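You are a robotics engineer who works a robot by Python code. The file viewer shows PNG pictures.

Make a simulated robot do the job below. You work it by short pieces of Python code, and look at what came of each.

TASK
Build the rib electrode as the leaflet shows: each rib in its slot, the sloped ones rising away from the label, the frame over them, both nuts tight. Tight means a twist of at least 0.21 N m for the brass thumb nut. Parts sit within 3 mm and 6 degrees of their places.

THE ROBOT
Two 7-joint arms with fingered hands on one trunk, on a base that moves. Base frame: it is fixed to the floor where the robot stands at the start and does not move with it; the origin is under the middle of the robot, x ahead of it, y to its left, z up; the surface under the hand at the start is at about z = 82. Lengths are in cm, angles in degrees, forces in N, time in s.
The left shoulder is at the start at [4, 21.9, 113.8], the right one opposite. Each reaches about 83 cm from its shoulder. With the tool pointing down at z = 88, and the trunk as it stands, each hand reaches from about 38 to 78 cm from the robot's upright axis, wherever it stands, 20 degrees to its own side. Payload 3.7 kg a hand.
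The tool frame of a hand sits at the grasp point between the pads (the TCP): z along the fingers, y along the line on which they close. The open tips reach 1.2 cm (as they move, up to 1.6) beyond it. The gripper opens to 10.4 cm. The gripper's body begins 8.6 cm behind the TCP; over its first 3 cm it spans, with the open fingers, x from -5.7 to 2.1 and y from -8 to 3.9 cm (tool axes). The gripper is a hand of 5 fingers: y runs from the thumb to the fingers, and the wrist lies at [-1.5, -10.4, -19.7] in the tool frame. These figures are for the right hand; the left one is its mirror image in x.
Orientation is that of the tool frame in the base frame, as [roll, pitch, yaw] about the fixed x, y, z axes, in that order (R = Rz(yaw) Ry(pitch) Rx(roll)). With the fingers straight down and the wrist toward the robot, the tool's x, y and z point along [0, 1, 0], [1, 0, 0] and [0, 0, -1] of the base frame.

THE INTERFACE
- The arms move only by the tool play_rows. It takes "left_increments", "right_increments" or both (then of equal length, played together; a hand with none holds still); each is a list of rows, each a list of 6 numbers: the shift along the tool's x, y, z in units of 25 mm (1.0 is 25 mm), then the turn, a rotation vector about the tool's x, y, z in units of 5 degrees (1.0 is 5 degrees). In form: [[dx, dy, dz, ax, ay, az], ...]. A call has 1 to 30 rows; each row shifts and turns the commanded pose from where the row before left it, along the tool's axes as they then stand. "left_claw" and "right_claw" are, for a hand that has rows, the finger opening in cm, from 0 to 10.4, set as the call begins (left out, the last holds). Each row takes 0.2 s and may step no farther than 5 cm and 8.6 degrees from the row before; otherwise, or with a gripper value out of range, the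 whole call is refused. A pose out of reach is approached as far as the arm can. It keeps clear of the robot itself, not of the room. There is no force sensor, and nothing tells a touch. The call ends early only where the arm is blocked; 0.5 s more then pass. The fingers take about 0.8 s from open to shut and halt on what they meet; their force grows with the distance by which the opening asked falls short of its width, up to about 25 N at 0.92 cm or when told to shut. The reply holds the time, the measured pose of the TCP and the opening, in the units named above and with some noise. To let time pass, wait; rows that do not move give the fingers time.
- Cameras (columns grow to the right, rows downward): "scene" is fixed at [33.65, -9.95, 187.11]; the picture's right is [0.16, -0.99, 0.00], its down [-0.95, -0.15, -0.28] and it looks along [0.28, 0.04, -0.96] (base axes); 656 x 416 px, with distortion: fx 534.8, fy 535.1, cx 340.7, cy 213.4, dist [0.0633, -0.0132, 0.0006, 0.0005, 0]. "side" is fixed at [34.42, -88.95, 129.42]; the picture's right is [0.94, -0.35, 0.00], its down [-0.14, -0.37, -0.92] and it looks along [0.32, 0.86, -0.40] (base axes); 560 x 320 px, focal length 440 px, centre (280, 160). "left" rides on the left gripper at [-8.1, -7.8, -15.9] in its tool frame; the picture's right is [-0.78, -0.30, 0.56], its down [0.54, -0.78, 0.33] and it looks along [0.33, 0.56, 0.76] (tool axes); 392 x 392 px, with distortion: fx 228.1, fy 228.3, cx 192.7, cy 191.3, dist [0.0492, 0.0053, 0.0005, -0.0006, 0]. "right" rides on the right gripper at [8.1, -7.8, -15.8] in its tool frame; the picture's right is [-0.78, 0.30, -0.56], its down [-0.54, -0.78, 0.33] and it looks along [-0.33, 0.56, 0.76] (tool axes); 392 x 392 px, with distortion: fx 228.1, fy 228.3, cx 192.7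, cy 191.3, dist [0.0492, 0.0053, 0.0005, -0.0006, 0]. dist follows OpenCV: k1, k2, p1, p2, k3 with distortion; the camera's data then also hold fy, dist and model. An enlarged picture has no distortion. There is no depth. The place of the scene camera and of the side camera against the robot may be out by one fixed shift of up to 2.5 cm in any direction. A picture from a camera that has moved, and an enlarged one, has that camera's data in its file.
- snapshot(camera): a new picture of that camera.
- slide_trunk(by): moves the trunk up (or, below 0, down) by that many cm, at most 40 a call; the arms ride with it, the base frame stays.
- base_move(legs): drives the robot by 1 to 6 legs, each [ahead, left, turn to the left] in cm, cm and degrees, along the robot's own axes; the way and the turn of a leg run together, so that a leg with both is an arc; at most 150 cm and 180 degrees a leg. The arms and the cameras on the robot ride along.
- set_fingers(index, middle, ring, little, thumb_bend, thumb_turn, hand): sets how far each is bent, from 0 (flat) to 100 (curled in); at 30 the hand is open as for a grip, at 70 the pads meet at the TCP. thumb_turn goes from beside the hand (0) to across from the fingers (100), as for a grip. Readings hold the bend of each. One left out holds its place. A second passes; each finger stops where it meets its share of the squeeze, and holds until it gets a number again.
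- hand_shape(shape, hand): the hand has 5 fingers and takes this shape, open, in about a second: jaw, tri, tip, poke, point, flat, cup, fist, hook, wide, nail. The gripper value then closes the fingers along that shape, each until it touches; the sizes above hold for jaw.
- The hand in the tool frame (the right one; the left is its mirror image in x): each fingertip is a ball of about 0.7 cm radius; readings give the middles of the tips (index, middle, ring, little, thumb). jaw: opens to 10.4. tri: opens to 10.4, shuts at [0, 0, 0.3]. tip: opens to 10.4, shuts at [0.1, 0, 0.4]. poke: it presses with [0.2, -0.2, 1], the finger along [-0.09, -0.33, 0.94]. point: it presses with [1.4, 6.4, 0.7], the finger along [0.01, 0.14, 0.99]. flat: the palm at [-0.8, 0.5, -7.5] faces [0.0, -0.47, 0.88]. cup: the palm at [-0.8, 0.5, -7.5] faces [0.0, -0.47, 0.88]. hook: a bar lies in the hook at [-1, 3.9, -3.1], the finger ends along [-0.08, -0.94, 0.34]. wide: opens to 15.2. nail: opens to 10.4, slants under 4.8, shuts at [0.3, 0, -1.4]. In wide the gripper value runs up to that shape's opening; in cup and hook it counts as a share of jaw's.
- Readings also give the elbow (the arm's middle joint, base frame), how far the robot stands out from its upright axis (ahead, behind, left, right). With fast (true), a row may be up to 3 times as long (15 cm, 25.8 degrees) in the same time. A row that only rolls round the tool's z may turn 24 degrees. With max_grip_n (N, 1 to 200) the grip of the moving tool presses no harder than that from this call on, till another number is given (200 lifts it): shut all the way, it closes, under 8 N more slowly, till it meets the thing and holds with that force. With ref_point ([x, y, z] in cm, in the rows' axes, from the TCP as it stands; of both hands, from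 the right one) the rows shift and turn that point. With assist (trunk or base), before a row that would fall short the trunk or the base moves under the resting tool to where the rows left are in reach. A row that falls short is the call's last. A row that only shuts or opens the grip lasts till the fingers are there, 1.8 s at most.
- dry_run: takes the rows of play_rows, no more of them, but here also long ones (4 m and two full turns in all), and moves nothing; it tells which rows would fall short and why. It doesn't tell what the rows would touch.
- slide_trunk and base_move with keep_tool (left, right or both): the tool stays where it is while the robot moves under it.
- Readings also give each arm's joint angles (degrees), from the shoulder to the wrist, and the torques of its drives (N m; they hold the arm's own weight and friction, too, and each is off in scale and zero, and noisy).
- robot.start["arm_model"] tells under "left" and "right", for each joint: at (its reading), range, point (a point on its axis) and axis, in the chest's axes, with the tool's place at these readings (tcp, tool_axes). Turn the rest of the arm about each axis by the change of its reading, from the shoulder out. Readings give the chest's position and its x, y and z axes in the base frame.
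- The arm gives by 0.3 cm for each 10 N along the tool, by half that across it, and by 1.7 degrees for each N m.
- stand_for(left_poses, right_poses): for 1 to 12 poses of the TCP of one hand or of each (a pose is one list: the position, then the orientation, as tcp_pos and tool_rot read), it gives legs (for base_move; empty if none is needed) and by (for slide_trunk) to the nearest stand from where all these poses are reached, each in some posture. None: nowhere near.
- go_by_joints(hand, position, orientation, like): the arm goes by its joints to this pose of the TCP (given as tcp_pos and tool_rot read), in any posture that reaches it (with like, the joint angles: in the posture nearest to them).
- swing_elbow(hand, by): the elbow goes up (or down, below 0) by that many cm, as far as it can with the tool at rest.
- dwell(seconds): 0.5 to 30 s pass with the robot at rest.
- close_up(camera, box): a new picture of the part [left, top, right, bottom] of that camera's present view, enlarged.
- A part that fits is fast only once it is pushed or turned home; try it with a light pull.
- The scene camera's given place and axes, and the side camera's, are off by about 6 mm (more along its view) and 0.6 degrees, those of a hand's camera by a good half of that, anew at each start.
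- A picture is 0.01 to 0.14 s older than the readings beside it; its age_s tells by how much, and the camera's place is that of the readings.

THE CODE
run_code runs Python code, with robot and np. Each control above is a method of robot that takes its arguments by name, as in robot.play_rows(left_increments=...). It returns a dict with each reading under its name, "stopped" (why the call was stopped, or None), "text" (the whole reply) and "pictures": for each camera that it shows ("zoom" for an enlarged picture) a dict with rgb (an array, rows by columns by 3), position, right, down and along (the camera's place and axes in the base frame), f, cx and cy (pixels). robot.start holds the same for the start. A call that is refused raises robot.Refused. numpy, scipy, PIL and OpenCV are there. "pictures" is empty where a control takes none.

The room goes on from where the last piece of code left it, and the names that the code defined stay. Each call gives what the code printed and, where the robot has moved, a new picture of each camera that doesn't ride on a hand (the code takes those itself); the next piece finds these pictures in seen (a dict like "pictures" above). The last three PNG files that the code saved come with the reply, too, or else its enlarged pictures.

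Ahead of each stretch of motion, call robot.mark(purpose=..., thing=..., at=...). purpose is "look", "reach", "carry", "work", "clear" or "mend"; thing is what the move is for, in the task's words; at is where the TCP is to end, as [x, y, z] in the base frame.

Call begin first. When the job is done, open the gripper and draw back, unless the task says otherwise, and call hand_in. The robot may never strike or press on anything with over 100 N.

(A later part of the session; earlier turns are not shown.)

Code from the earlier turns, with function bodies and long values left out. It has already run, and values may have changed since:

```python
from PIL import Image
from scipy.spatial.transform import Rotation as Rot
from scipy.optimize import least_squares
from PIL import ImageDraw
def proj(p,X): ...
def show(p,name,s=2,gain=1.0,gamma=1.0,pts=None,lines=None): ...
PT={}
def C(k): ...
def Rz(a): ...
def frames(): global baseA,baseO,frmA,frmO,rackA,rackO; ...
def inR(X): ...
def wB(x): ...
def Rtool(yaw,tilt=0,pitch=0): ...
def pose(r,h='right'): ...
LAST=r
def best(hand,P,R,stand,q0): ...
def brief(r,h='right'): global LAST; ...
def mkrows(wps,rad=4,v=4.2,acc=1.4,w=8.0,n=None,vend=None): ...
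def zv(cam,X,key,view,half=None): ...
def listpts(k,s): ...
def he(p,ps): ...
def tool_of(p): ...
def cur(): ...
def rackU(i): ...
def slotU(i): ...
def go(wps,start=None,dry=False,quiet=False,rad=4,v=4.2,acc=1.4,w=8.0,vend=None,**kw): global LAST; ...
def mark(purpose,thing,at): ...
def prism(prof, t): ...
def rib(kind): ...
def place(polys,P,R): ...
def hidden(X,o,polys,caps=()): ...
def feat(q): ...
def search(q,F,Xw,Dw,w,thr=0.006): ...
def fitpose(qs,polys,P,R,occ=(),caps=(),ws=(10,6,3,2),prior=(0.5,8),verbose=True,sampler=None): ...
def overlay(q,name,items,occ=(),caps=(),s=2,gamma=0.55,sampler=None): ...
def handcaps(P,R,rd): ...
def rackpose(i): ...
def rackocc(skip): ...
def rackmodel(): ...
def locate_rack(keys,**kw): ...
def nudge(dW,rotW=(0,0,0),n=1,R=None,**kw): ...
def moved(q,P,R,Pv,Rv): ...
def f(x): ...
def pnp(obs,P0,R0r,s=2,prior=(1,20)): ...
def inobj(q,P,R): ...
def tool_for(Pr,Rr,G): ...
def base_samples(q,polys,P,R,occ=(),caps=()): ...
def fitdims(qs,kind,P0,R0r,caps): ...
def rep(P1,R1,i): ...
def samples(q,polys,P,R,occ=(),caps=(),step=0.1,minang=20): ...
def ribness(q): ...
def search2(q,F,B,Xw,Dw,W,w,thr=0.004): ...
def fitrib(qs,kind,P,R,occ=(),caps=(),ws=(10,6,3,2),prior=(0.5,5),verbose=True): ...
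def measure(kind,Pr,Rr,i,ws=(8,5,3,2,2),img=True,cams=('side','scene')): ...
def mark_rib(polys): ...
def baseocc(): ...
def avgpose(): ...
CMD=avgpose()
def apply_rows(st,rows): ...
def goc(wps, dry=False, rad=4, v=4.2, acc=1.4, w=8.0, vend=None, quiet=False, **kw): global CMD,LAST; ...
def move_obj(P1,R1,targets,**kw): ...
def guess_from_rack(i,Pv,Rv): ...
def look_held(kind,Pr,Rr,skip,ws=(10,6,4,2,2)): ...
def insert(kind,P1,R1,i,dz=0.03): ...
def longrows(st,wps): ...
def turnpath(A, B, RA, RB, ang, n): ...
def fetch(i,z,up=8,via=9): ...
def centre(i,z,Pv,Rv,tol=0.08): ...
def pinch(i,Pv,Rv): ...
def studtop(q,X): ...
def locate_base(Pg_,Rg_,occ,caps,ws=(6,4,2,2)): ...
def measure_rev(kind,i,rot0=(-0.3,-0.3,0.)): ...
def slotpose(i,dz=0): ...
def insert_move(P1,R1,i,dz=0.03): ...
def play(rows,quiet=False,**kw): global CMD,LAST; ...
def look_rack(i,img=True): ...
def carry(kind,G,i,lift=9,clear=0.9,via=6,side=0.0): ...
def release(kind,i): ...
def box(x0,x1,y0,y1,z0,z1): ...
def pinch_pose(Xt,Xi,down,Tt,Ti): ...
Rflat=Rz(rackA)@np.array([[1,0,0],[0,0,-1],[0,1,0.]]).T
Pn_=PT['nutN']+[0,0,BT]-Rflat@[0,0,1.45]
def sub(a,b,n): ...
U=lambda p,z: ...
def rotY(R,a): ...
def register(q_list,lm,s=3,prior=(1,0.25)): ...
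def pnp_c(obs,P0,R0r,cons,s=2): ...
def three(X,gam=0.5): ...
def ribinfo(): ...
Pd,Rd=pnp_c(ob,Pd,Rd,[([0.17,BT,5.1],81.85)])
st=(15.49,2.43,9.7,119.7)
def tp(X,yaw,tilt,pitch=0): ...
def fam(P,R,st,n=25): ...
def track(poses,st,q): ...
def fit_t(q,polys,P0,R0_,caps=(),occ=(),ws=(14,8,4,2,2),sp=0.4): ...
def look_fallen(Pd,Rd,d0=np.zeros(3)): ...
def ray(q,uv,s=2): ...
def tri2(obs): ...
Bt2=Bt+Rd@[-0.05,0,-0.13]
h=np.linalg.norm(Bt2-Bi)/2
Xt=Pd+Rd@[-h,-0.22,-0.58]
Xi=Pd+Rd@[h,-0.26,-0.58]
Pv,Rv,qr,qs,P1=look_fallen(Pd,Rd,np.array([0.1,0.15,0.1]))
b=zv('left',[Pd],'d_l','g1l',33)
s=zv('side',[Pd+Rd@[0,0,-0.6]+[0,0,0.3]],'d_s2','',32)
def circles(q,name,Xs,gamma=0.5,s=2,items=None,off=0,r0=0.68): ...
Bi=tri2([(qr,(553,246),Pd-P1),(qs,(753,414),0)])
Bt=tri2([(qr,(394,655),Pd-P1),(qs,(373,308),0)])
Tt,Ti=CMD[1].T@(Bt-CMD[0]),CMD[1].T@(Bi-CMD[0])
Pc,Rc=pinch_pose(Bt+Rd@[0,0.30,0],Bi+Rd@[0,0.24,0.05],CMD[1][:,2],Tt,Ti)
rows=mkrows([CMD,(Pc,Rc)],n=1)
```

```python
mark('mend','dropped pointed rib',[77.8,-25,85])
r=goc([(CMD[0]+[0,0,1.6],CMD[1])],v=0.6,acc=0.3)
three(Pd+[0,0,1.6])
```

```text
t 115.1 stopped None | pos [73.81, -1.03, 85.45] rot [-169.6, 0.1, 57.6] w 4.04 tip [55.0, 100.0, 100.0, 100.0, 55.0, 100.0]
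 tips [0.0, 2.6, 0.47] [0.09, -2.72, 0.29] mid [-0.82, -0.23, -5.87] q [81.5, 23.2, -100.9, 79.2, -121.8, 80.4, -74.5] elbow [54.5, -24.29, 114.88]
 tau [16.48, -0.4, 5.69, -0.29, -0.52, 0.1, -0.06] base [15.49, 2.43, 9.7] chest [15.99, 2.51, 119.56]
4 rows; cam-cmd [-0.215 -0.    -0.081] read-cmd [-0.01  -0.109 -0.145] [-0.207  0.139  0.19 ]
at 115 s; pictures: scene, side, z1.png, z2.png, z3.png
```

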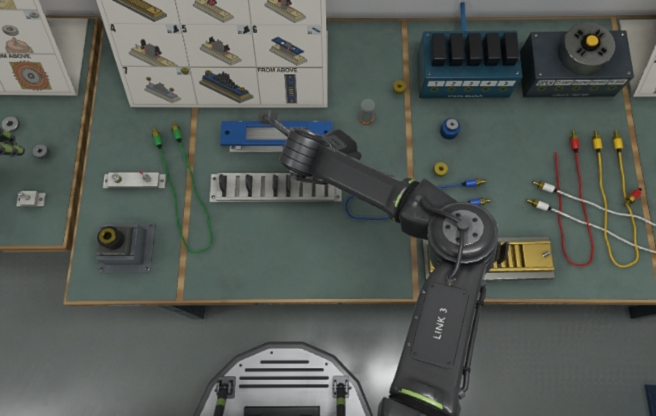

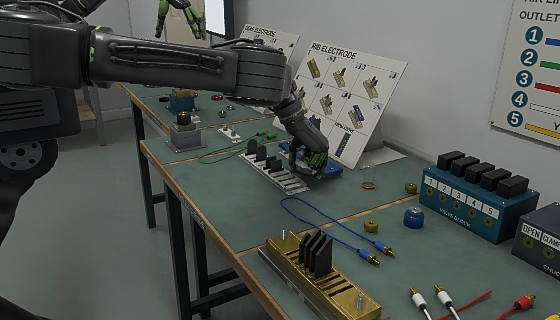

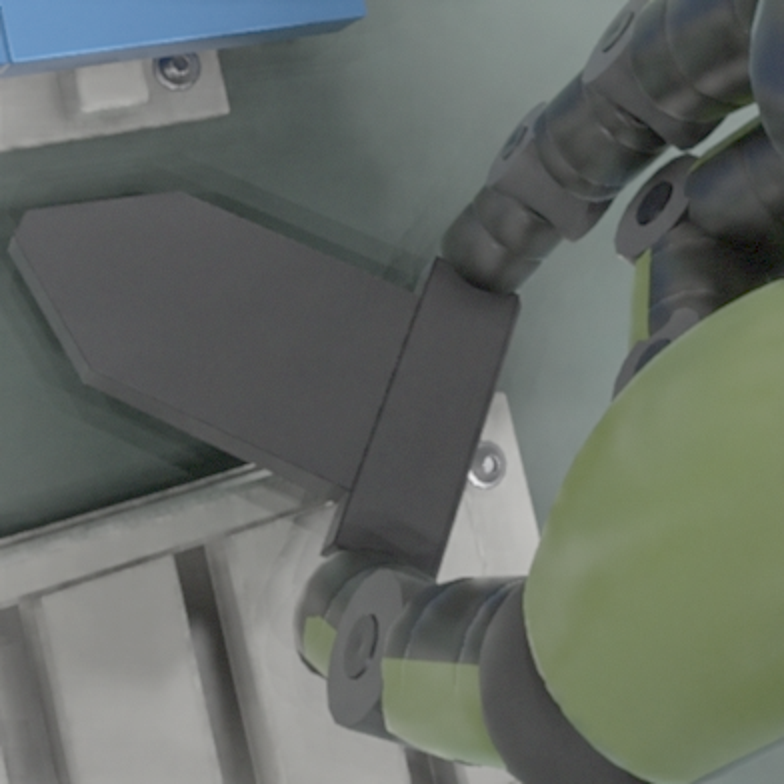

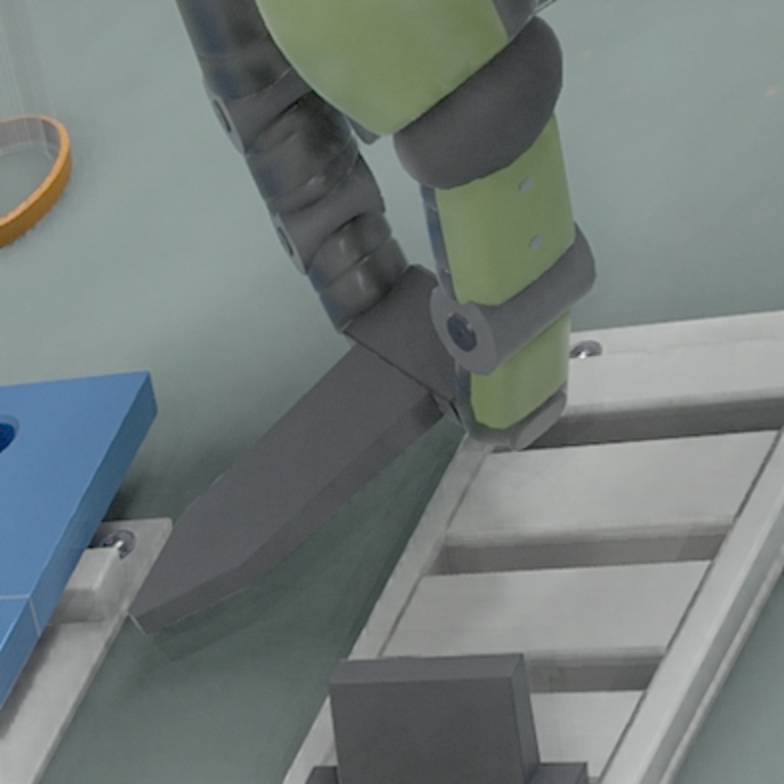

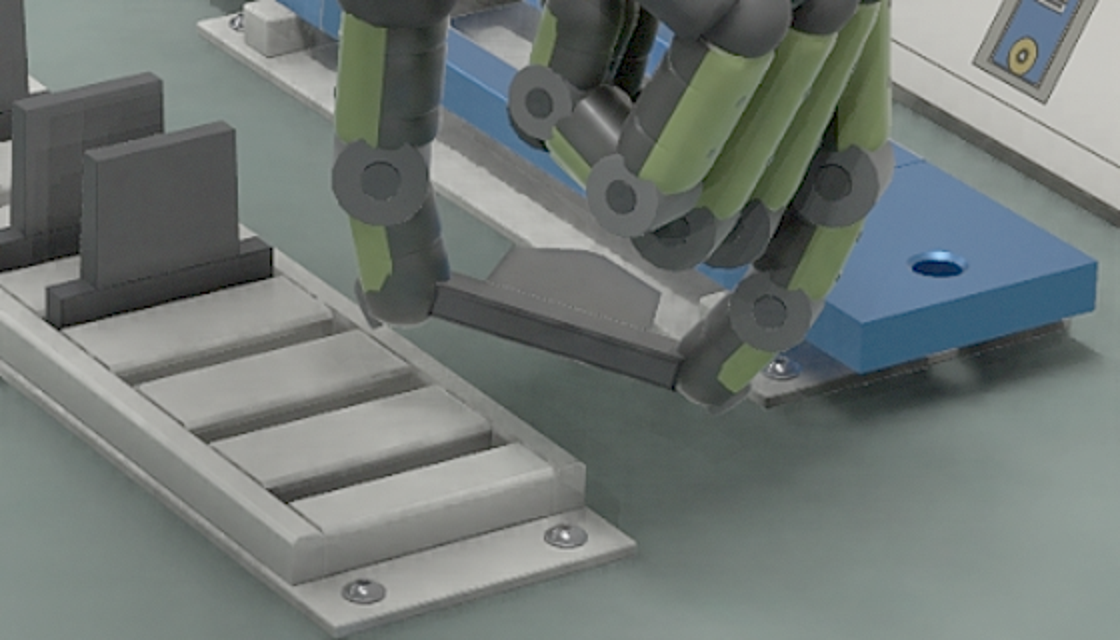

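```python
P,R=cur(); caps=handcaps(P,R,LAST)[:6]+[(P+R@[0,-4.6,-5.5],P+R@[-1,-4,-9],2.6)]
q=zv('right',[Pd+[0,0,1.5]+Rd@[0,0,1.0]],'d_r','dx',65); s=zv('side',[Pd+[0,0,1.6]],'d_s','',40)
Pr0=Pd+[0,0,1.5]; Rr0=Rd@Rot.from_euler('x',-2,degrees=True).as_matrix()
P1,R1=fitpose([q],rib('pointed'),Pr0+[0.0,0.2,0.05],Rr0,caps=caps,ws=(8,5,3,2,2),prior=(0.3,0.6))
overlay(q,'z1.png',[(rib('pointed'),P1,R1)],caps=caps); overlay(s,'z2.png',[(rib('pointed'),Pr0,R1)],caps=caps)
Gf=(R.T@(P1-P),R.T@R1); print(Gf, Rot.from_matrix(Rd.T@R1).as_rotvec(degrees=True))
PIN2=np.array([0,0,0.9])
def tp(X,yaw,tilt,pitch=0):
    R=Rtool(yaw,tilt,pitch); return np.array(X)-R@PIN2,R
for dx,dy in [(0,-22),(0,-25),(0,-28),(3,-25),(-3,-25)]:
    d=Rz(9.7)@[dx,dy,0]; s_=(st[0]+d[0],st[1]+d[1],st[2],st[3]); qq=np.array([80,40,-104,85,-121,60,-95.]); print(dx,dy)
    for nm,ps in [('flat',tp([77.8,-26,84],0,10)),('re',tp([77.8,-22.6,83.9],0,-55)),('up',tp([70,-30,95],5,0)),('s7',tp(wB([0,slotU(7),92]),baseA,35)),('s7',tp(wB([0,slotU(7),87.9]),baseA,35))]:
        qq,e,m,j=best('right',*ps,s_,qq); print('  ',nm,qq.round(0),round(e,2),round(m),j)
```

```text
fit n [285] med|r| 0.42 inl 0.77 d [-0.262 -0.536 -0.006 -5.181  1.474  2.868] sd [0.026 0.058 0.011 0.621 0.293 0.788]
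(array([ 0.822, -0.362,  0.447]), array([[-0.057, -0.297,  0.953],
       [ 0.997, -0.073,  0.037],
       [ 0.059,  0.952,  0.3  ]])) [-7.18   1.524  2.843]
0 -22
   flat [  83.   41. -109.   95. -138.   50.  -88.] 0.0 26 5
   re [  76.   -7. -119.   49. -137.   96. -120.] 0.0 16 2
   up [  95.   52. -104.  120. -129.   71.  -98.] 0.0 24 4
   s7 [  41.   91.  -67.  125.  -99.   20. -137.] 0.0 19 4
   s7 [  57.   88.  -90.  121. -107.   14. -133.] 0.0 23 4
0 -25
   flat [  84.   36. -111.   94. -138.   52.  -84.] 0.0 26 5
   re [  73.  -13. -115.   41. -140.   96. -124.] 0.0 10 2
   up [  97.   46. -106.  119. -129.   73.  -93.] 0.0 25 4
   s7 [  57.   88.  -82.  128. -116.   23. -120.] 0.0 16 4
   s7 [  35.   84.  -66.  124. -124.   19. -116.] 0.0 20 4
0 -28
   flat [  85.   31. -112.   93. -138.   53.  -81.] 0.0 26 5
   re [  69.  -20. -111.   28. -146.   94. -128.] 0.0 3 2
   up [  97.   41. -106.  118. -129.   75.  -89.] 0.0 26 4
   s7 [  58.   84.  -83.  131. -128.   27. -106.] 0.0 13 4
   s7 [  30.   80.  -61.  127. -134.   25. -107.] 0.0 17 4
3 -25
   flat [  85.   39. -112.  102. -142.   54.  -79.] 0.0 22 5
   re [  77.  -10. -120.   53. -133.  100. -115.] 0.0 13 2
   up [  98.   48. -107.  126. -130.   75.  -89.] 0.0 18 4
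   s7 [  56.   93.  -85.  133. -122.   20. -115.] 0.0 11 4
   s7 [  -1.   88.  -34.  129. -134.   17. -109.] 0.0 15 4
-3 -25
   flat [  83.   33. -109.   86. -134.   49.  -90.] 0.0 30 5
   re [  68.  -21. -112.   16. -145.   86. -134.] 0.01 2 2
   up [  85.   45.  -91.  113. -131.   77. -103.] 0.0 31 4
   s7 [  62.   83.  -85.  123. -111.   24. -124.] 0.0 21 4
   s7 [  51.   80.  -80.  119. -118.   20. -121.] 0.0 25 4
at 115 s; pictures: z1.png, z2.png
```

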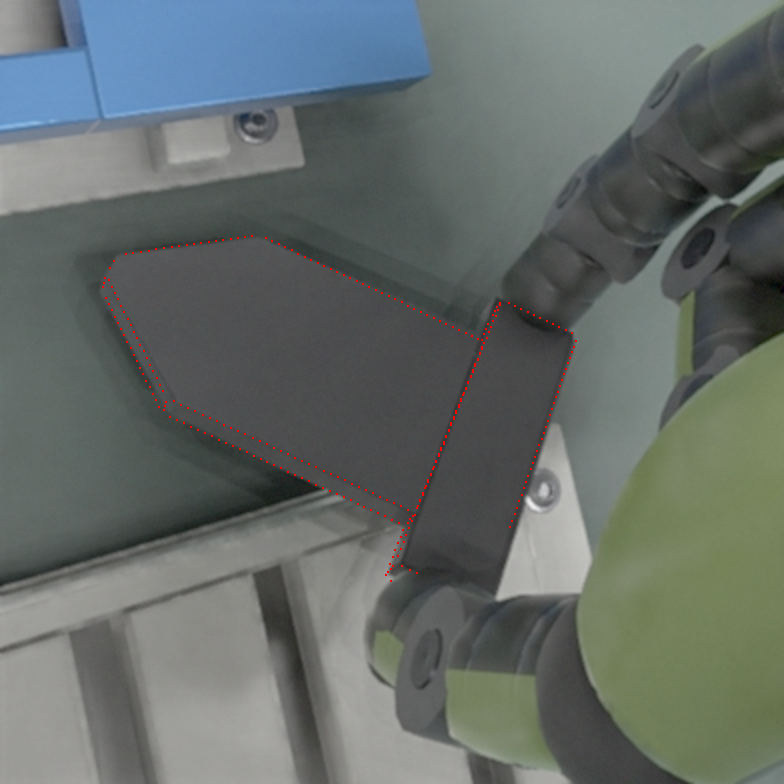

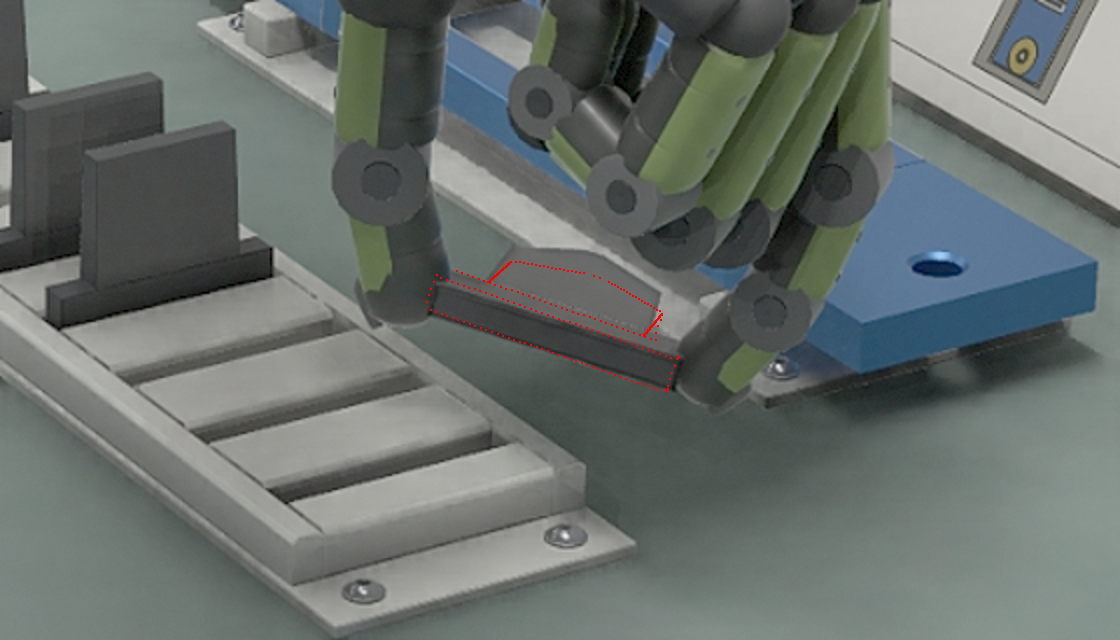

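```python
P1,R1=fitrib([s],'pointed',Pr0+[0,0.05,0.03],Rd@Rot.from_euler('x',-3.3,degrees=True).as_matrix(),caps=caps,ws=(6,4,3,2),prior=(0.1,1))
overlay(s,'z2.png',[(rib('pointed'),P1,R1)],caps=caps)
Gc=(CMD[1].T@(P1-CMD[0]),CMD[1].T@R1); print(Gc,Rot.from_matrix(Rd.T@R1).as_rotvec(degrees=True))
for dx,dy in [(1,-24)]:
    d=Rz(9.7)@[dx,dy,0]; s_=(st[0]+d[0],st[1]+d[1],st[2],st[3]); print(dx,dy)
    for yw in (-10,0,10,20):
      for tl in (-50,-55):
        qq,e,m,j=best('right',*tp([77.8,-22.6,83.9],yw,tl),s_,np.array([76,-7,-119,49,-137,96,-120.])); print('  ',yw,tl,qq.round(0),round(e,2),round(m),j)
a=zv('side',[P+R@[8.1,-7.8,-15.8]],'t1','',47); circles(a,'z1.png',[P+R@[8.1,-7.8,-15.8]],r0=2.0)
```

```text
fit n [227] med|r| 0.16 inl 0.96 d [-0.012 -0.025  0.003  0.09   0.333  1.075 -0.124] sd [0.017 0.022 0.098 0.139 0.352 0.206]
(array([ 0.47 , -0.206,  1.075]), array([[-0.026, -0.238,  0.971],
       [ 0.999, -0.04 ,  0.017],
       [ 0.035,  0.97 ,  0.239]])) [-3.21   0.364  1.065]
1 -24
   -10 -50 [  74.  -12. -113.   38. -135.   98. -118.] 0.0 11 2
   -10 -55 [  70.  -17. -111.   26. -141.   98. -126.] 0.0 6 2
   0 -50 [  78.   -6. -118.   54. -134.   96. -115.] 0.0 17 2
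   0 -55 [  75.   -9. -118.   48. -137.   98. -120.] 0.0 14 2
   10 -50 [  81.   -2. -121.   67. -137.   92. -114.] 0.0 21 2
   10 -55 [  79.   -5. -122.   62. -139.   95. -117.] 0.0 18 2
   20 -50 [  84.    2. -124.   77. -142.   88. -113.] 0.0 22 5
   20 -55 [  82.   -1. -125.   74. -143.   91. -116.] 0.0 21 5
z1.png [560. 320.] 99
at 115 s; pictures: z2.png, z1.png
```

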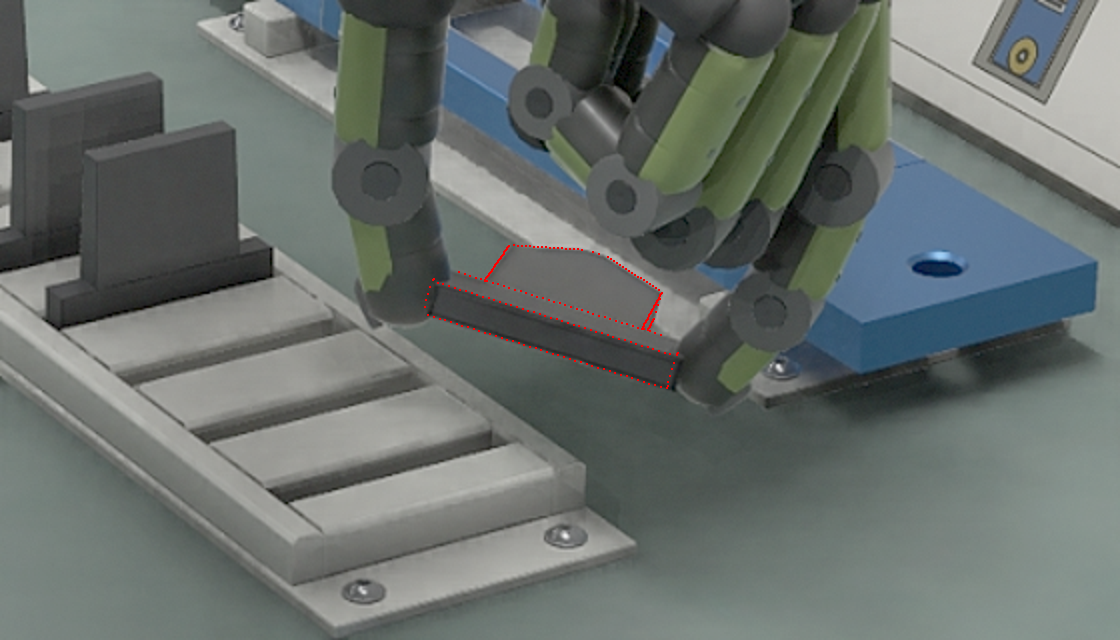

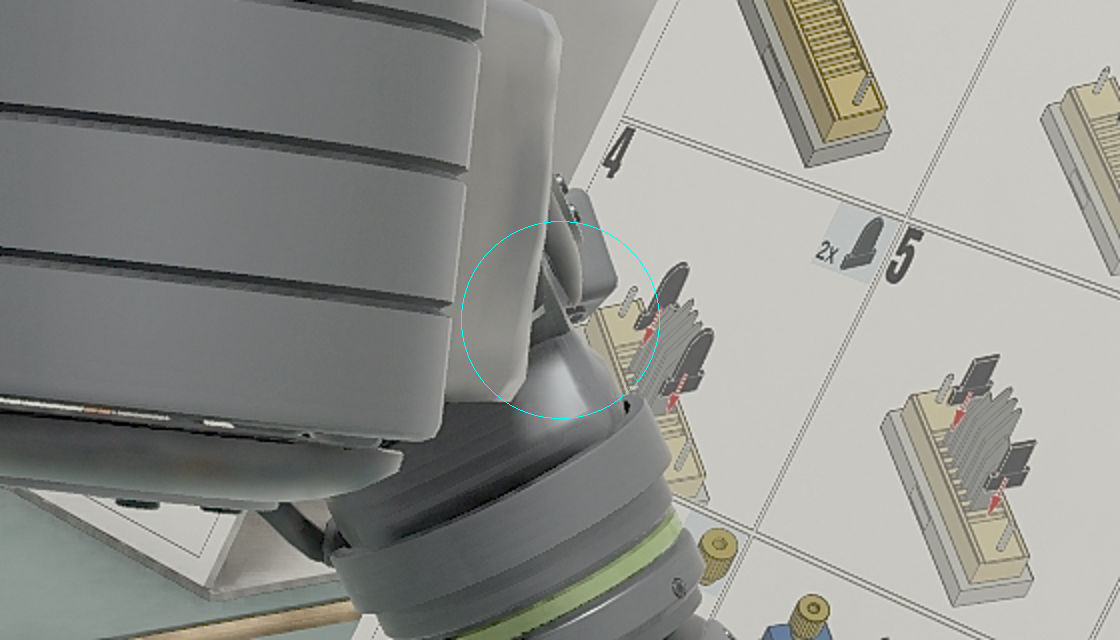

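```python
def bmove(leg,**kw):
    global CMD,LAST
    b0=np.array(LAST['robot x, y, heading']); r=robot.base_move(legs=[leg],**kw); b1=np.array(r['robot x, y, heading'])
    D=Rz(b1[2]-b0[2]); CMD=(D@(CMD[0]-[b0[0],b0[1],0])+[b1[0],b1[1],0],D@CMD[1]); brief(r); P2,R2=pose(r)
    print('read-cmd',P2-CMD[0],Rot.from_matrix(R2@CMD[1].T).as_rotvec(degrees=True)); return r
Pt,Rt=tool_for(Pn_+[0,0,3.6],Rflat,Gc); dB=Rz(9.7)@[1,-24,0]
mark('mend','dropped pointed rib',tool_for(Pn_,Rflat,Gc)[0])
wps=[(CMD[0]+[0,0,1.5],CMD[1]),(Pt-dB,Rt)]
goc(wps,dry=True)
r=goc(wps,rad=1.2,v=2.5,acc=0.7,w=6,max_grip_n=9)
if not r['stopped'] and r['right_grip_width']>3.8:
    r=bmove([1,-24,0])
P,R=cur(); X=CMD[0]+CMD[1]@Gc[0]
a=zv('right',[X+Rflat@[0,0,1.5]],'d_r','dx',70); show(a,'z1.png',gamma=0.5)
s=zv('side',[X+[0,1.3,-1.8]],'d_s','',47); overlay(s,'z2.png',[(rib('pointed'),X,CMD[1]@Gc[1])])
s2=zv('scene',[X+[0,1.3,-1.8]],'d_c','',55); overlay(s2,'z3.png',[(rib('pointed'),X,CMD[1]@Gc[1])])
```

```text
9 every row is in reach
right fingertips at the last pose, as now bent (base frame): [[75.8, -2.0, 88.0], [73.3, -4.9, 93.8], [73.4, -6.6, 94.1], [73.6, -7.9, 94.2], [70.5, -3.1, 87.9]]
t 117.9 stopped None | pos [73.25, -2.77, 88.2] rot [177.7, -13.4, 101.4] w 3.78 tip [54.0, 100.0, 100.0, 100.0, 56.0, 100.0]
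 tips [-0.14, 2.78, 0.41] [0.03, -2.7, 0.34] mid [-0.82, -0.23, -5.87] q [80.1, 45.4, -101.3, 99.2, -135.9, 44.7, -101.3] elbow [49.91, -35.44, 115.71]
 tau [13.67, 0.43, 6.61, 0.64, -0.57, -0.6, -0.07] base [15.49, 2.43, 9.7] chest [16.0, 2.45, 120.11]
12 rows; cam-cmd [-0.173  0.02  -0.066] read-cmd [-0.009 -0.189 -0.225] [-0.363 -0.025  0.047]
at 118 s; pictures: scene, side, z1.png, z2.png, z3.png
```

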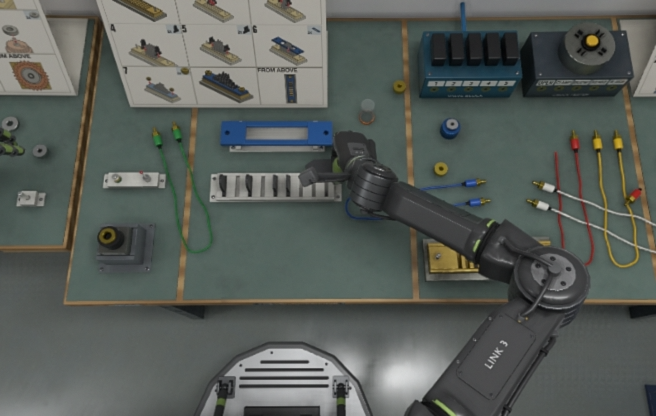

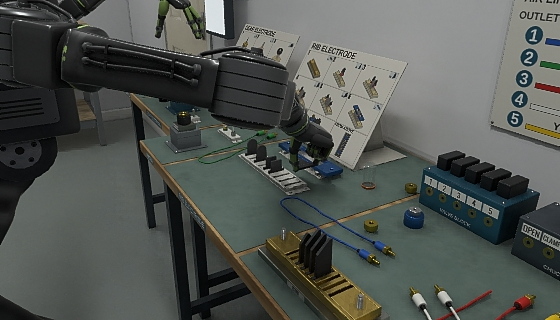

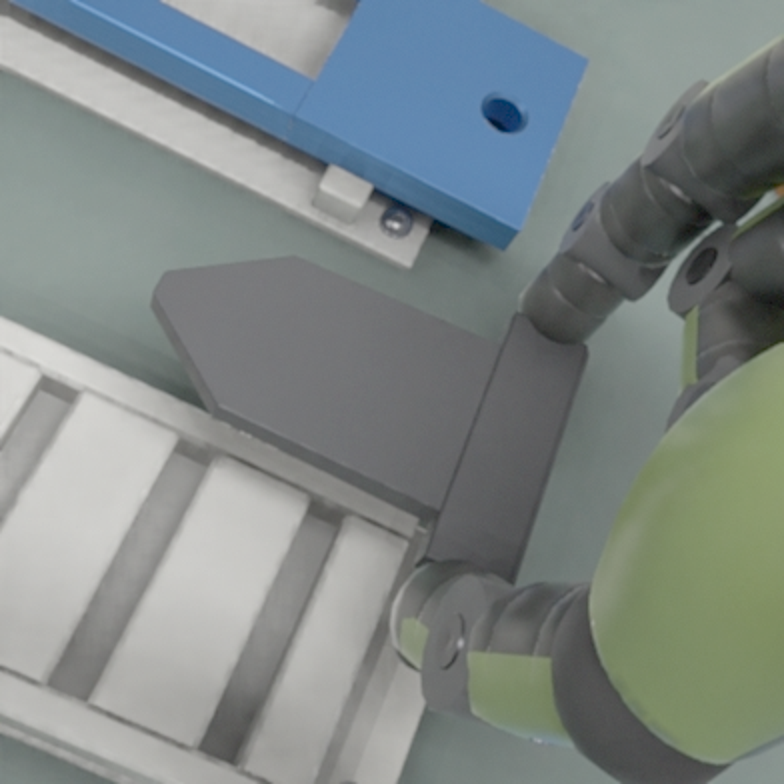

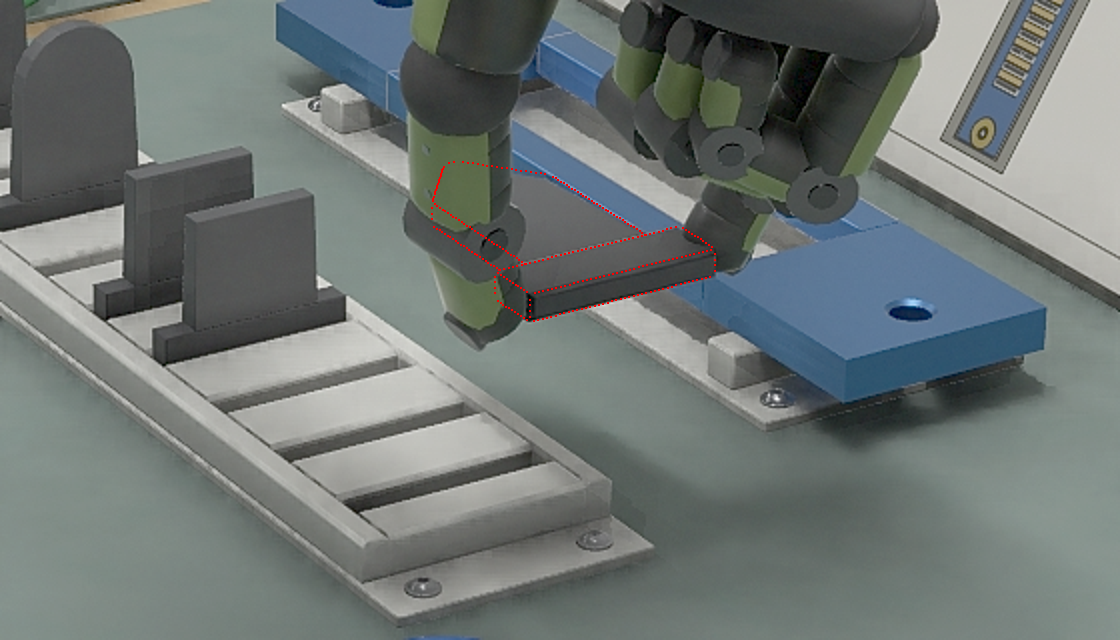

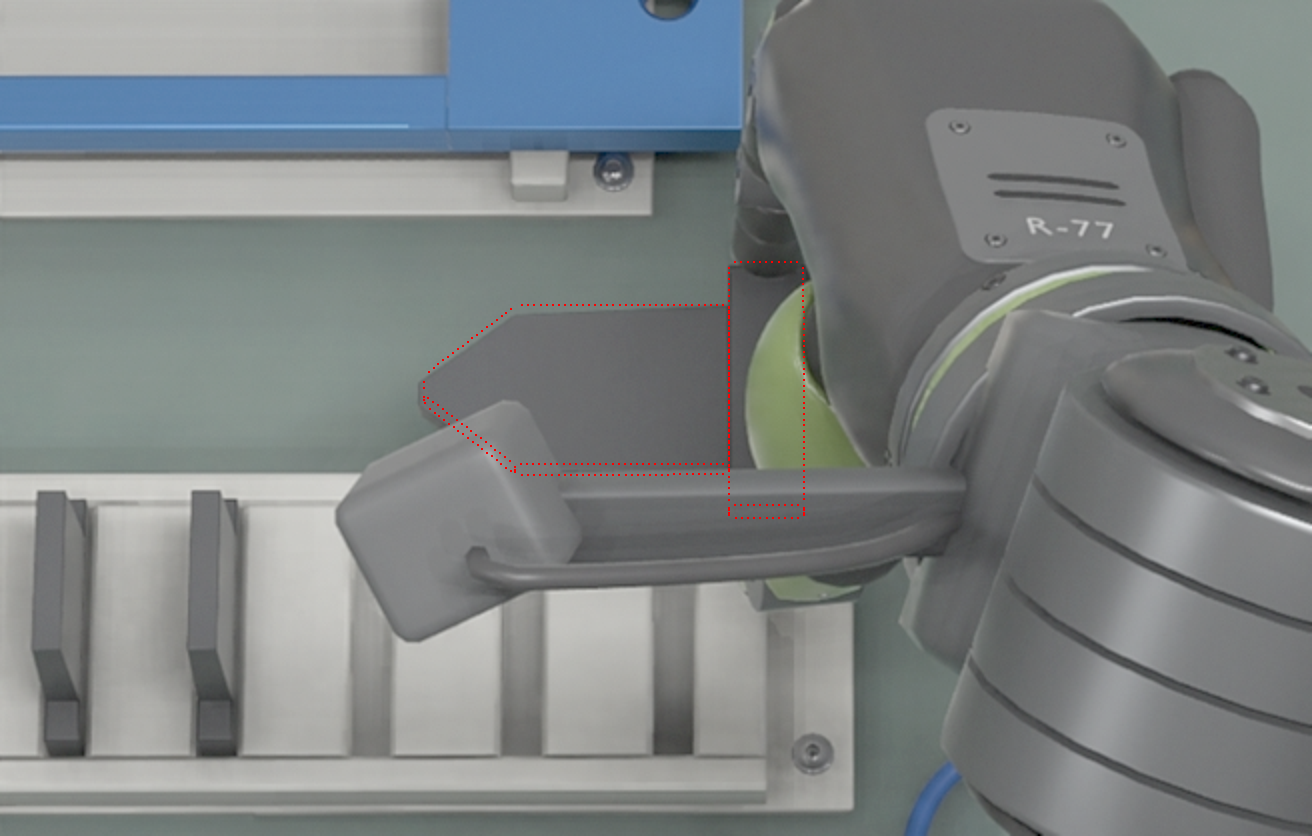

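```python
r=bmove([1,-24,0])
def look_flat(X,Rr,ws=(14,10,6,3,2,2)):
    P,R=cur(); caps=handcaps(P,R,LAST)[:6]+[(P+R@[0,-4.6,-5.5],P+R@[-1,-4,-9],2.6),(P+R@[-2,0,-8],P+R@[-2,-8,-16],4.0),(P+R@[8.6,-8.6,-17],P+R@[1,-9,-17],1.9)]
    c=X+Rr@[0,0,1.5]; c[2]=(c[2]+83.6)/2
    s=zv('side',[c],'d_s','',47); s2=zv('scene',[c],'d_c','',55)
    P1,R1=fitrib([s,s2],'pointed',X,Rr,caps=caps,ws=ws,prior=(0.4,3))
    overlay(s,'z2.png',[(rib('pointed'),P1,R1)],caps=caps); overlay(s2,'z3.png',[(rib('pointed'),P1,R1)],caps=caps)
    a=zv('right',[X+Rr@[0,0,1.5]],'d_r','dx',70); show(a,'z1.png',gamma=0.5)
    print('rib',P1,'vs rest',P1-Pn_,Rot.from_matrix(Rflat.T@R1).as_rotvec(degrees=True)); return P1,R1
P1,R1=look_flat(CMD[0]+CMD[1]@Gc[0],CMD[1]@Gc[1])
```

```text
t 120.2 stopped None | pos [78.35, -26.66, 88.19] rot [177.7, -13.5, 101.3] w 3.93 tip [55.0, 100.0, 100.0, 100.0, 56.0, 100.0]
 tips [-0.01, 2.59, 0.5] [-0.12, -2.82, 0.28] mid [-0.82, -0.23, -5.87] q [80.1, 45.4, -101.2, 99.3, -136.0, 44.8, -101.2] elbow [55.25, -59.4, 115.64]
 tau [13.71, -0.65, 6.92, 0.61, -0.56, -0.44, 0.0] base [20.98, -21.81, 9.7] chest [21.15, -21.6, 119.9]
read-cmd [-0.399  0.161 -0.235] [-0.265 -0.005 -0.053]
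fit n [50, 50] med|r| 0.2 inl 0.96 d [-0.407  0.168  0.086 -5.678  0.106 25.521  1.872] sd [0.078 0.054 0.02  1.076 0.63  0.567]
rib [ 78.035 -26.138  87.317] vs rest [ 0.045 -0.737  3.432] [-5.678  0.106 25.521]
at 120 s; pictures: scene, side, z2.png, z3.png, z1.png
```

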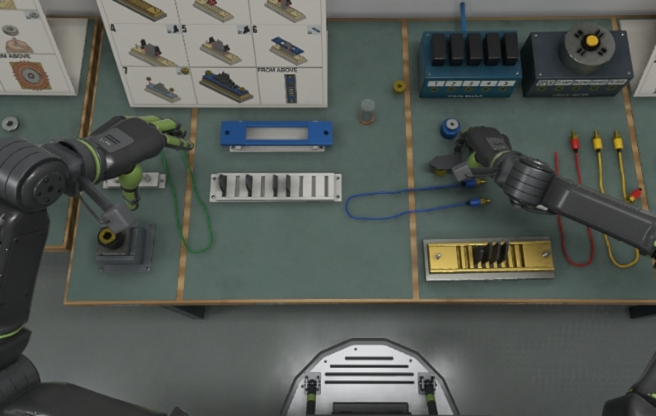

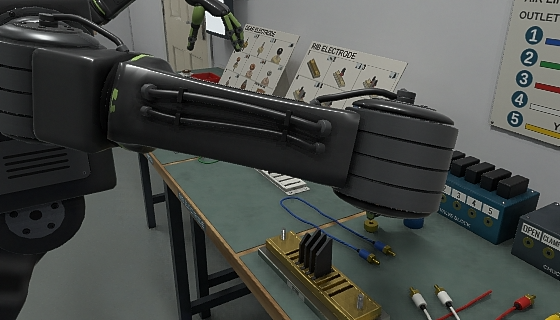

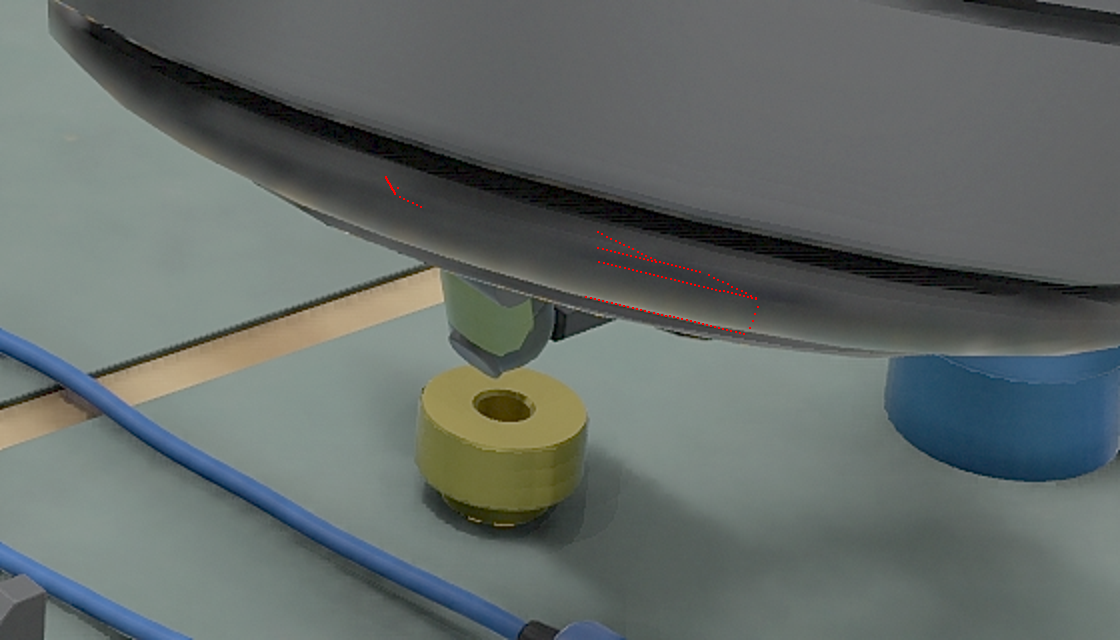

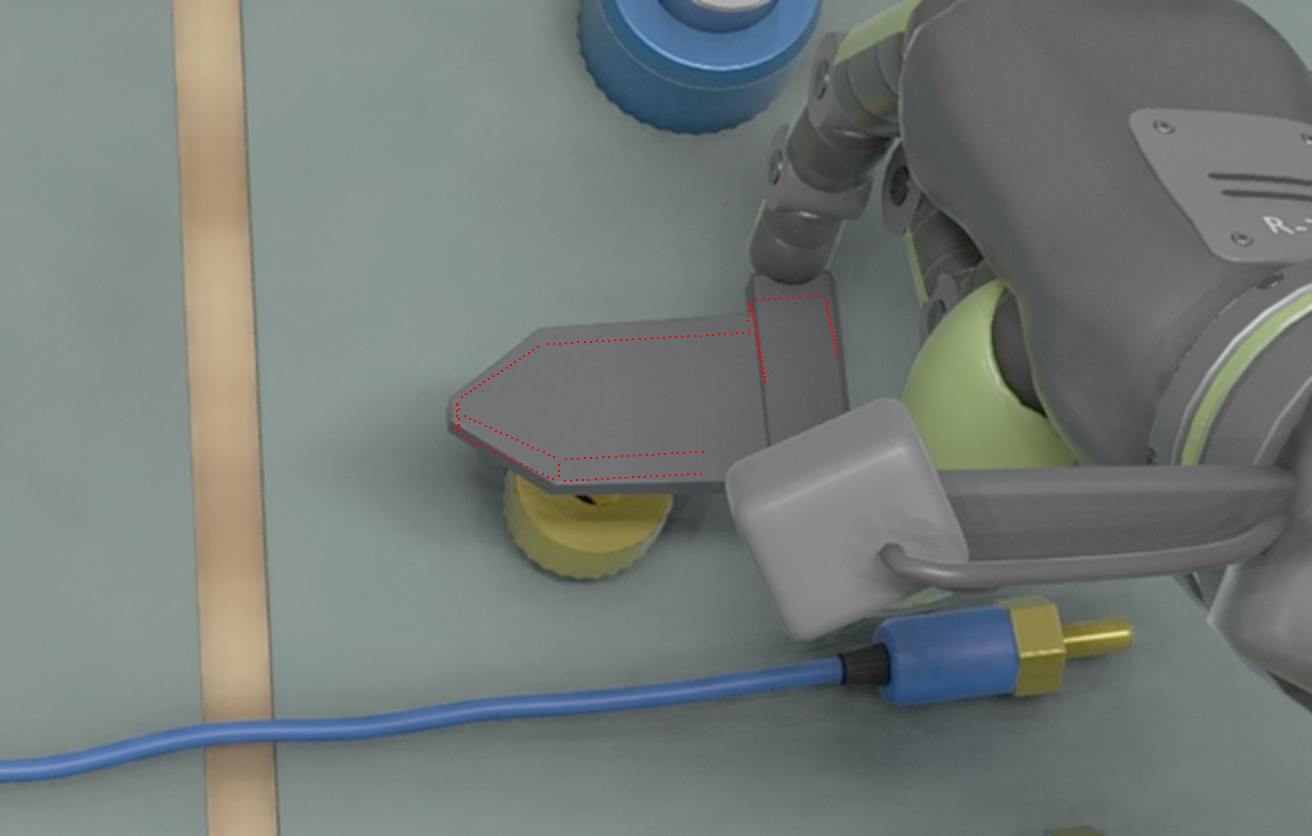

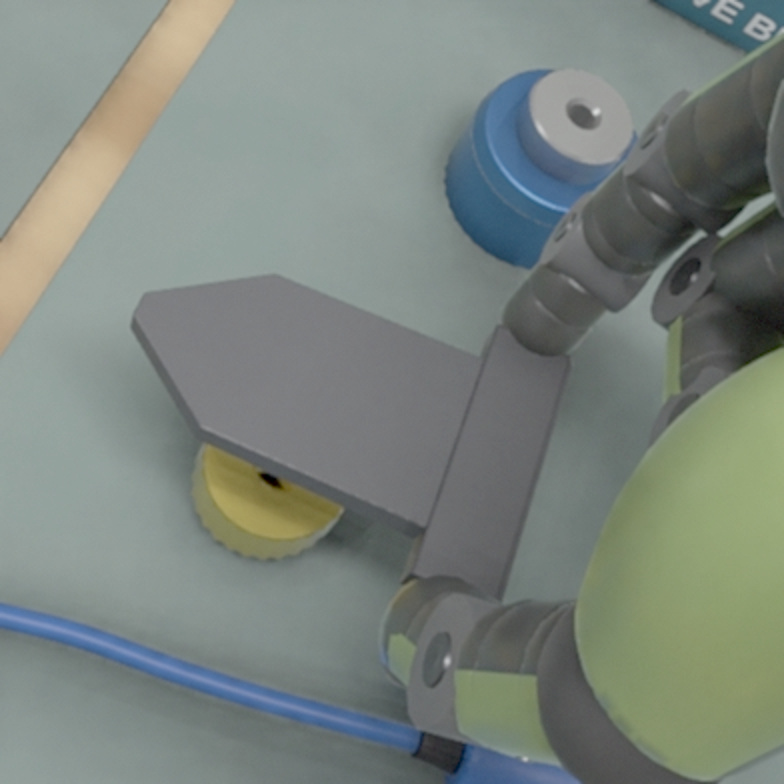

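```python
def fitrib_q(qs,kind,P,R,occ=(),caps=(),ws=(10,6,3,2),prior=(0.5,5),sq=None,verbose=True):
    # as fitrib, with a true quadratic prior (robust weights on the edges only), and a free shift for hand cameras (sd sq)
    polys=rib(kind) if isinstance(kind,str) else kind; Fs=[(feat(q),ribness(q)) for q in qs]; P0,R0_=np.array(P,float),R
    sp=np.r_[np.broadcast_to(prior[0],3),np.broadcast_to(prior[1],3)]; x=np.zeros(10)
    hs=[q.get('cam') in('right','left') for q in qs]
    def ps(x): return P0+R0_@x[:3],R0_@Rot.from_rotvec(np.radians(x[3:6])).as_matrix()
    for w in ws:
        P,R=ps(x); M=[]
        for q,(F,B),h in zip(qs,Fs,hs):
            Ph=P+h*x[7:]; X,D,W=samples(q,polys,Ph,R,occ,caps)
            if w>6: k=W>0.8; X,D,W=X[k],D[k],W[k]
            if len(X)==0: continue
            m,n,ok,g=search2(q,F,B,X@R.T+Ph,D@R.T,W,w); M.append((q,X[ok],m[ok],n[ok],W[ok]*np.minimum(1,g[ok]/0.015)**0.5,W[ok]>0.8,h))
        fs=max(0.6,w/4)
        def raw(x):
            P,R=ps(x); return np.concatenate([(((proj(q,X@R.T+P+h*x[7:])-m)*n).sum(1)+x[6]*sil)*W for q,X,m,n,W,sil,h in M if len(X)])
        def res(x):
            r=raw(x); return np.r_[0.35*np.sign(r)*fs*np.sqrt(np.log1p((r/fs)**2)),x[:6]/sp,x[6]/0.2,x[7:]/(sq or 0.15)]
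        s=least_squares(res,x); x=s.x
    P,R=ps(x); r=raw(x)
    if verbose:
        cov=np.linalg.inv(s.jac.T@s.jac); print('fit n',[len(m[1]) for m in M],'med|r|',round(float(np.median(np.abs(r))),2),'inl',round(float((np.abs(r)<0.8).mean()),2),'d',x,'sd',np.sqrt(np.diag(cov))[:6])
    return P,R,x[7:]
def hcaps():
    P,R=cur(); t=np.array(LAST['right_fingertips']); c=handcaps(P,R,LAST)
    if LAST['right_shape']!='fingers': c=c[:6]+[(P+R@np.array([x,1.3,-2.6]),P+R@np.array([x,2.5,-8]),1.1) for x in(-1,-2.7,-4.2)]+[(P+R@np.array([x,1.3,-2.6]),P+R@np.array([x,-1.2,-4]),1.0) for x in(-1,-2.7,-4.2)]
    return P,R,c+[(P+R@[0,-4.6,-5.5],P+R@[-1,-4,-9],2.6)],[(P+R@[-2,0,-8],P+R@[-2,-8,-16],4.0),(P+R@[8.6,-8.6,-17],P+R@[1,-9,-17],1.8)]
def look2(kind,X,Rr,cams=('scene','right'),ws=(16,10,6,3,2,2),prior=(0.3,2),occ=(),sq=0.15):
    P,R,caps,big=hcaps(); c=X+Rr@[0,0,1.5]
    qs=[zv(cm,[c],'l_'+cm,'dx',{'side':47,'scene':55,'right':62}[cm]) for cm in cams]
    if 'right' in cams: qs[cams.index('right')]['cam']='right'
    allcaps=caps+([] if 'right' in cams else big)
    P1,R1,dh=fitrib_q(qs,kind,X,Rr,occ=occ,caps=allcaps,ws=ws,prior=prior,sq=sq)
    for n,(cm,q) in enumerate(zip(cams,qs)): overlay(q,'z%d.png'%(n+1),[(rib(kind),P1+(cm=='right')*dh,R1)],caps=allcaps,occ=occ)
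    return P1,R1
P2,R2=pose(LAST)
P1,R1=look2('pointed',P2+[0,0,0.15]+CMD[1]@Gc[0],CMD[1]@Gc[1]@Rot.from_euler('y',2,degrees=True).as_matrix())
print('rib',P1,'vs rest',P1-Pn_,Rot.from_matrix(Rflat.T@R1).as_rotvec(degrees=True), PT['nutN'])
```

```text
fit n [205, 257] med|r| 0.39 inl 0.69 d [-0.222 -0.191  0.053 -1.56  -3.058 -0.21   0.064  0.119  0.038  0.098] sd [0.065 0.148 0.035 1.114 0.511 1.135]
rib [ 77.824 -25.97   87.591] vs rest [-0.166 -0.569  3.706] [-1.563 -1.059 -0.183] [ 77.742 -23.973  83.64 ]
at 120 s; pictures: z1.png, z2.png
```

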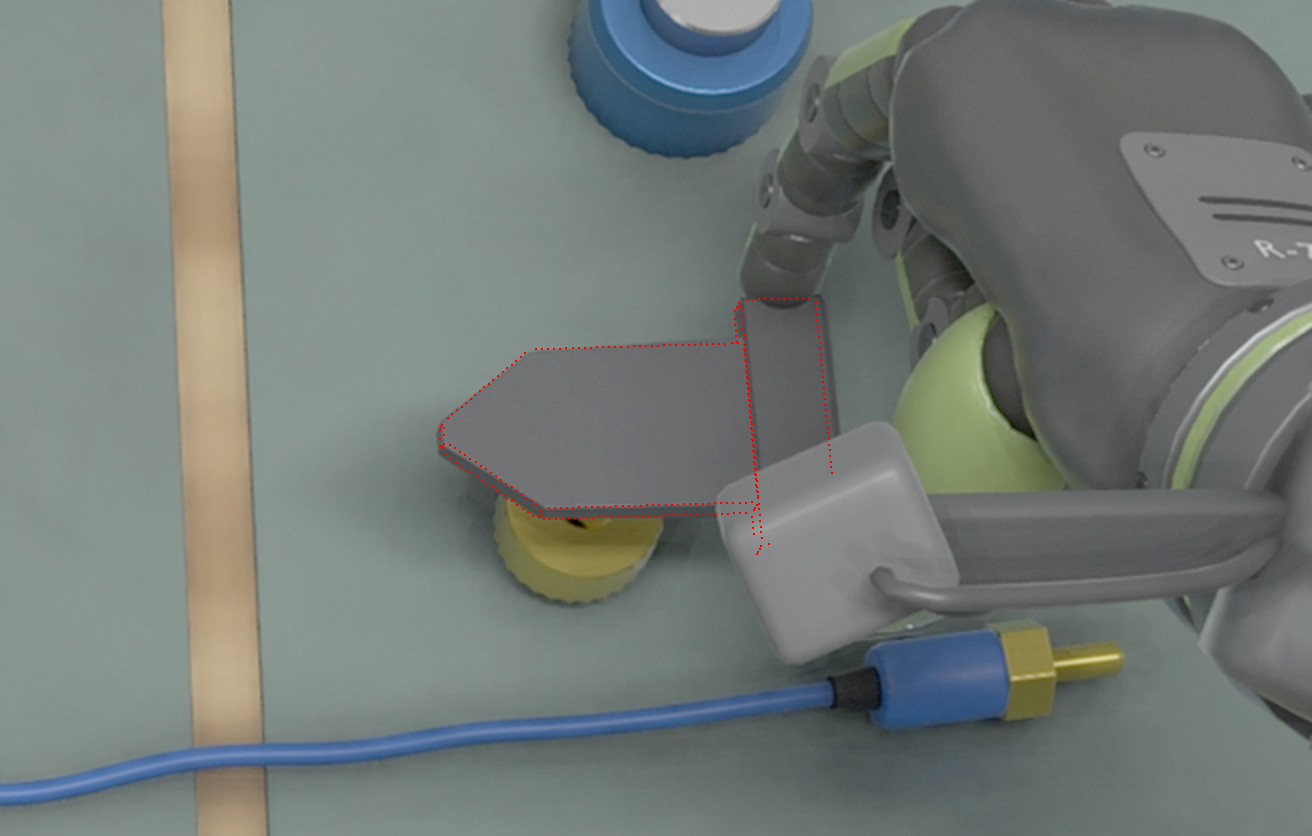

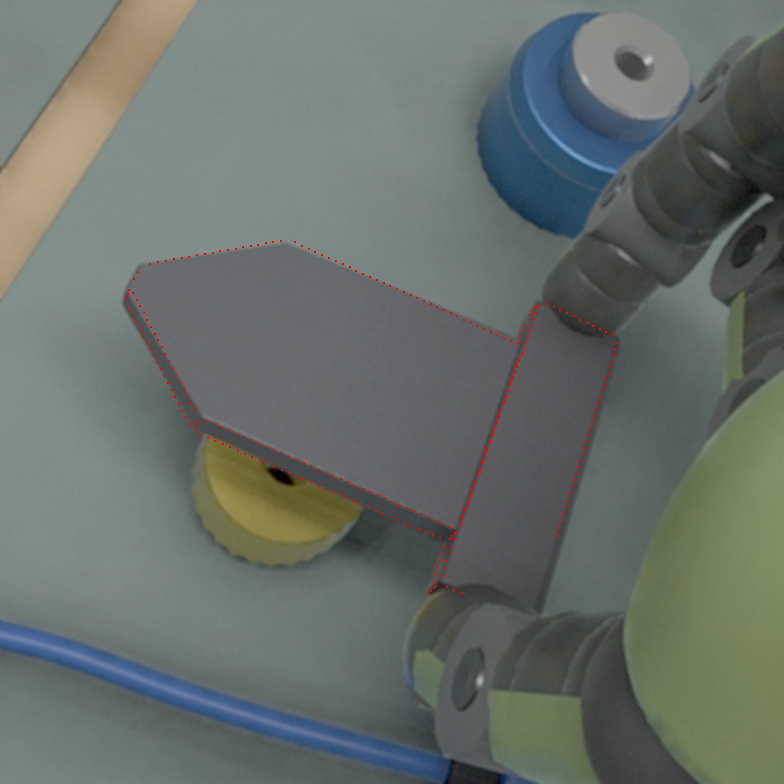

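```python
s=C('d_s'); sc=C('l_scene'); cor=P1+R1@[-2.16,0.295,-1.24]; print(proj(s,cor)*2)
dv=(cor-sc['position']); dv/=-dv[2]
ts=np.linspace(-0.6,0.6,121); e=[abs(proj(s,cor+dv*t)[0,1]*2-341) for t in ts]; t=ts[int(np.argmin(e))]; print('lower by',t,proj(s,cor+dv*t)*2)
P1c=P1+dv*np.clip(t,-0.35,0.35)
Pn_=np.array(PT['nutN'])+[0,0,0.245]-Rflat@[0,0,1.33]
d=Pn_-P1c+[0,0,-0.03]; print(d)
mark('mend','dropped pointed rib',CMD[0]+d)
r=goc([(CMD[0]+d+[0,0,1.8],CMD[1]),(CMD[0]+d,CMD[1])],rad=0.8,v=1.2,acc=0.5,vend=0.2)
P1,R1=look2('pointed',Pn_,R1)
print('vs rest',P1-Pn_,Rot.from_matrix(Rflat.T@R1).as_rotvec(degrees=True))
s=zv('side',[Pn_],'d_s','',40); overlay(s,'z3.png',[(rib('pointed'),Pn_,Rflat)])
```

```text
[[546.795 337.589]]
lower by 0.06000000000000005 [[548.213 340.966]]
[ 0.12   0.698 -3.676]
t 121.9 stopped None | pos [78.51, -26.06, 84.45] rot [177.7, -13.4, 101.3] w 3.84 tip [55.0, 100.0, 100.0, 100.0, 56.0, 100.0]
 tips [-0.01, 2.59, 0.5] [0.03, -2.69, 0.33] mid [-0.82, -0.23, -5.87] q [75.4, 42.8, -101.3, 95.1, -140.8, 42.1, -99.0] elbow [55.45, -58.33, 113.59]
 tau [13.72, 0.05, 6.51, 0.47, -0.48, -0.54, -0.04] base [20.97, -21.81, 9.7] chest [21.11, -21.5, 119.91]
7 rows; cam-cmd [-0.455  0.221 -0.144] read-cmd [-0.36   0.063 -0.299] [-0.363 -0.025 -0.053]
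fit n [209, 260] med|r| 0.47 inl 0.72 d [-0.007 -0.268  0.072  0.167  0.035  0.326  0.068  0.093  0.135  0.073] sd [0.065 0.148 0.034 1.068 0.492 1.137]
vs rest [-0.023  0.076  0.266] [-1.399 -1.02   0.144]
at 122 s; pictures: scene, side, z1.png, z2.png, z3.png
```

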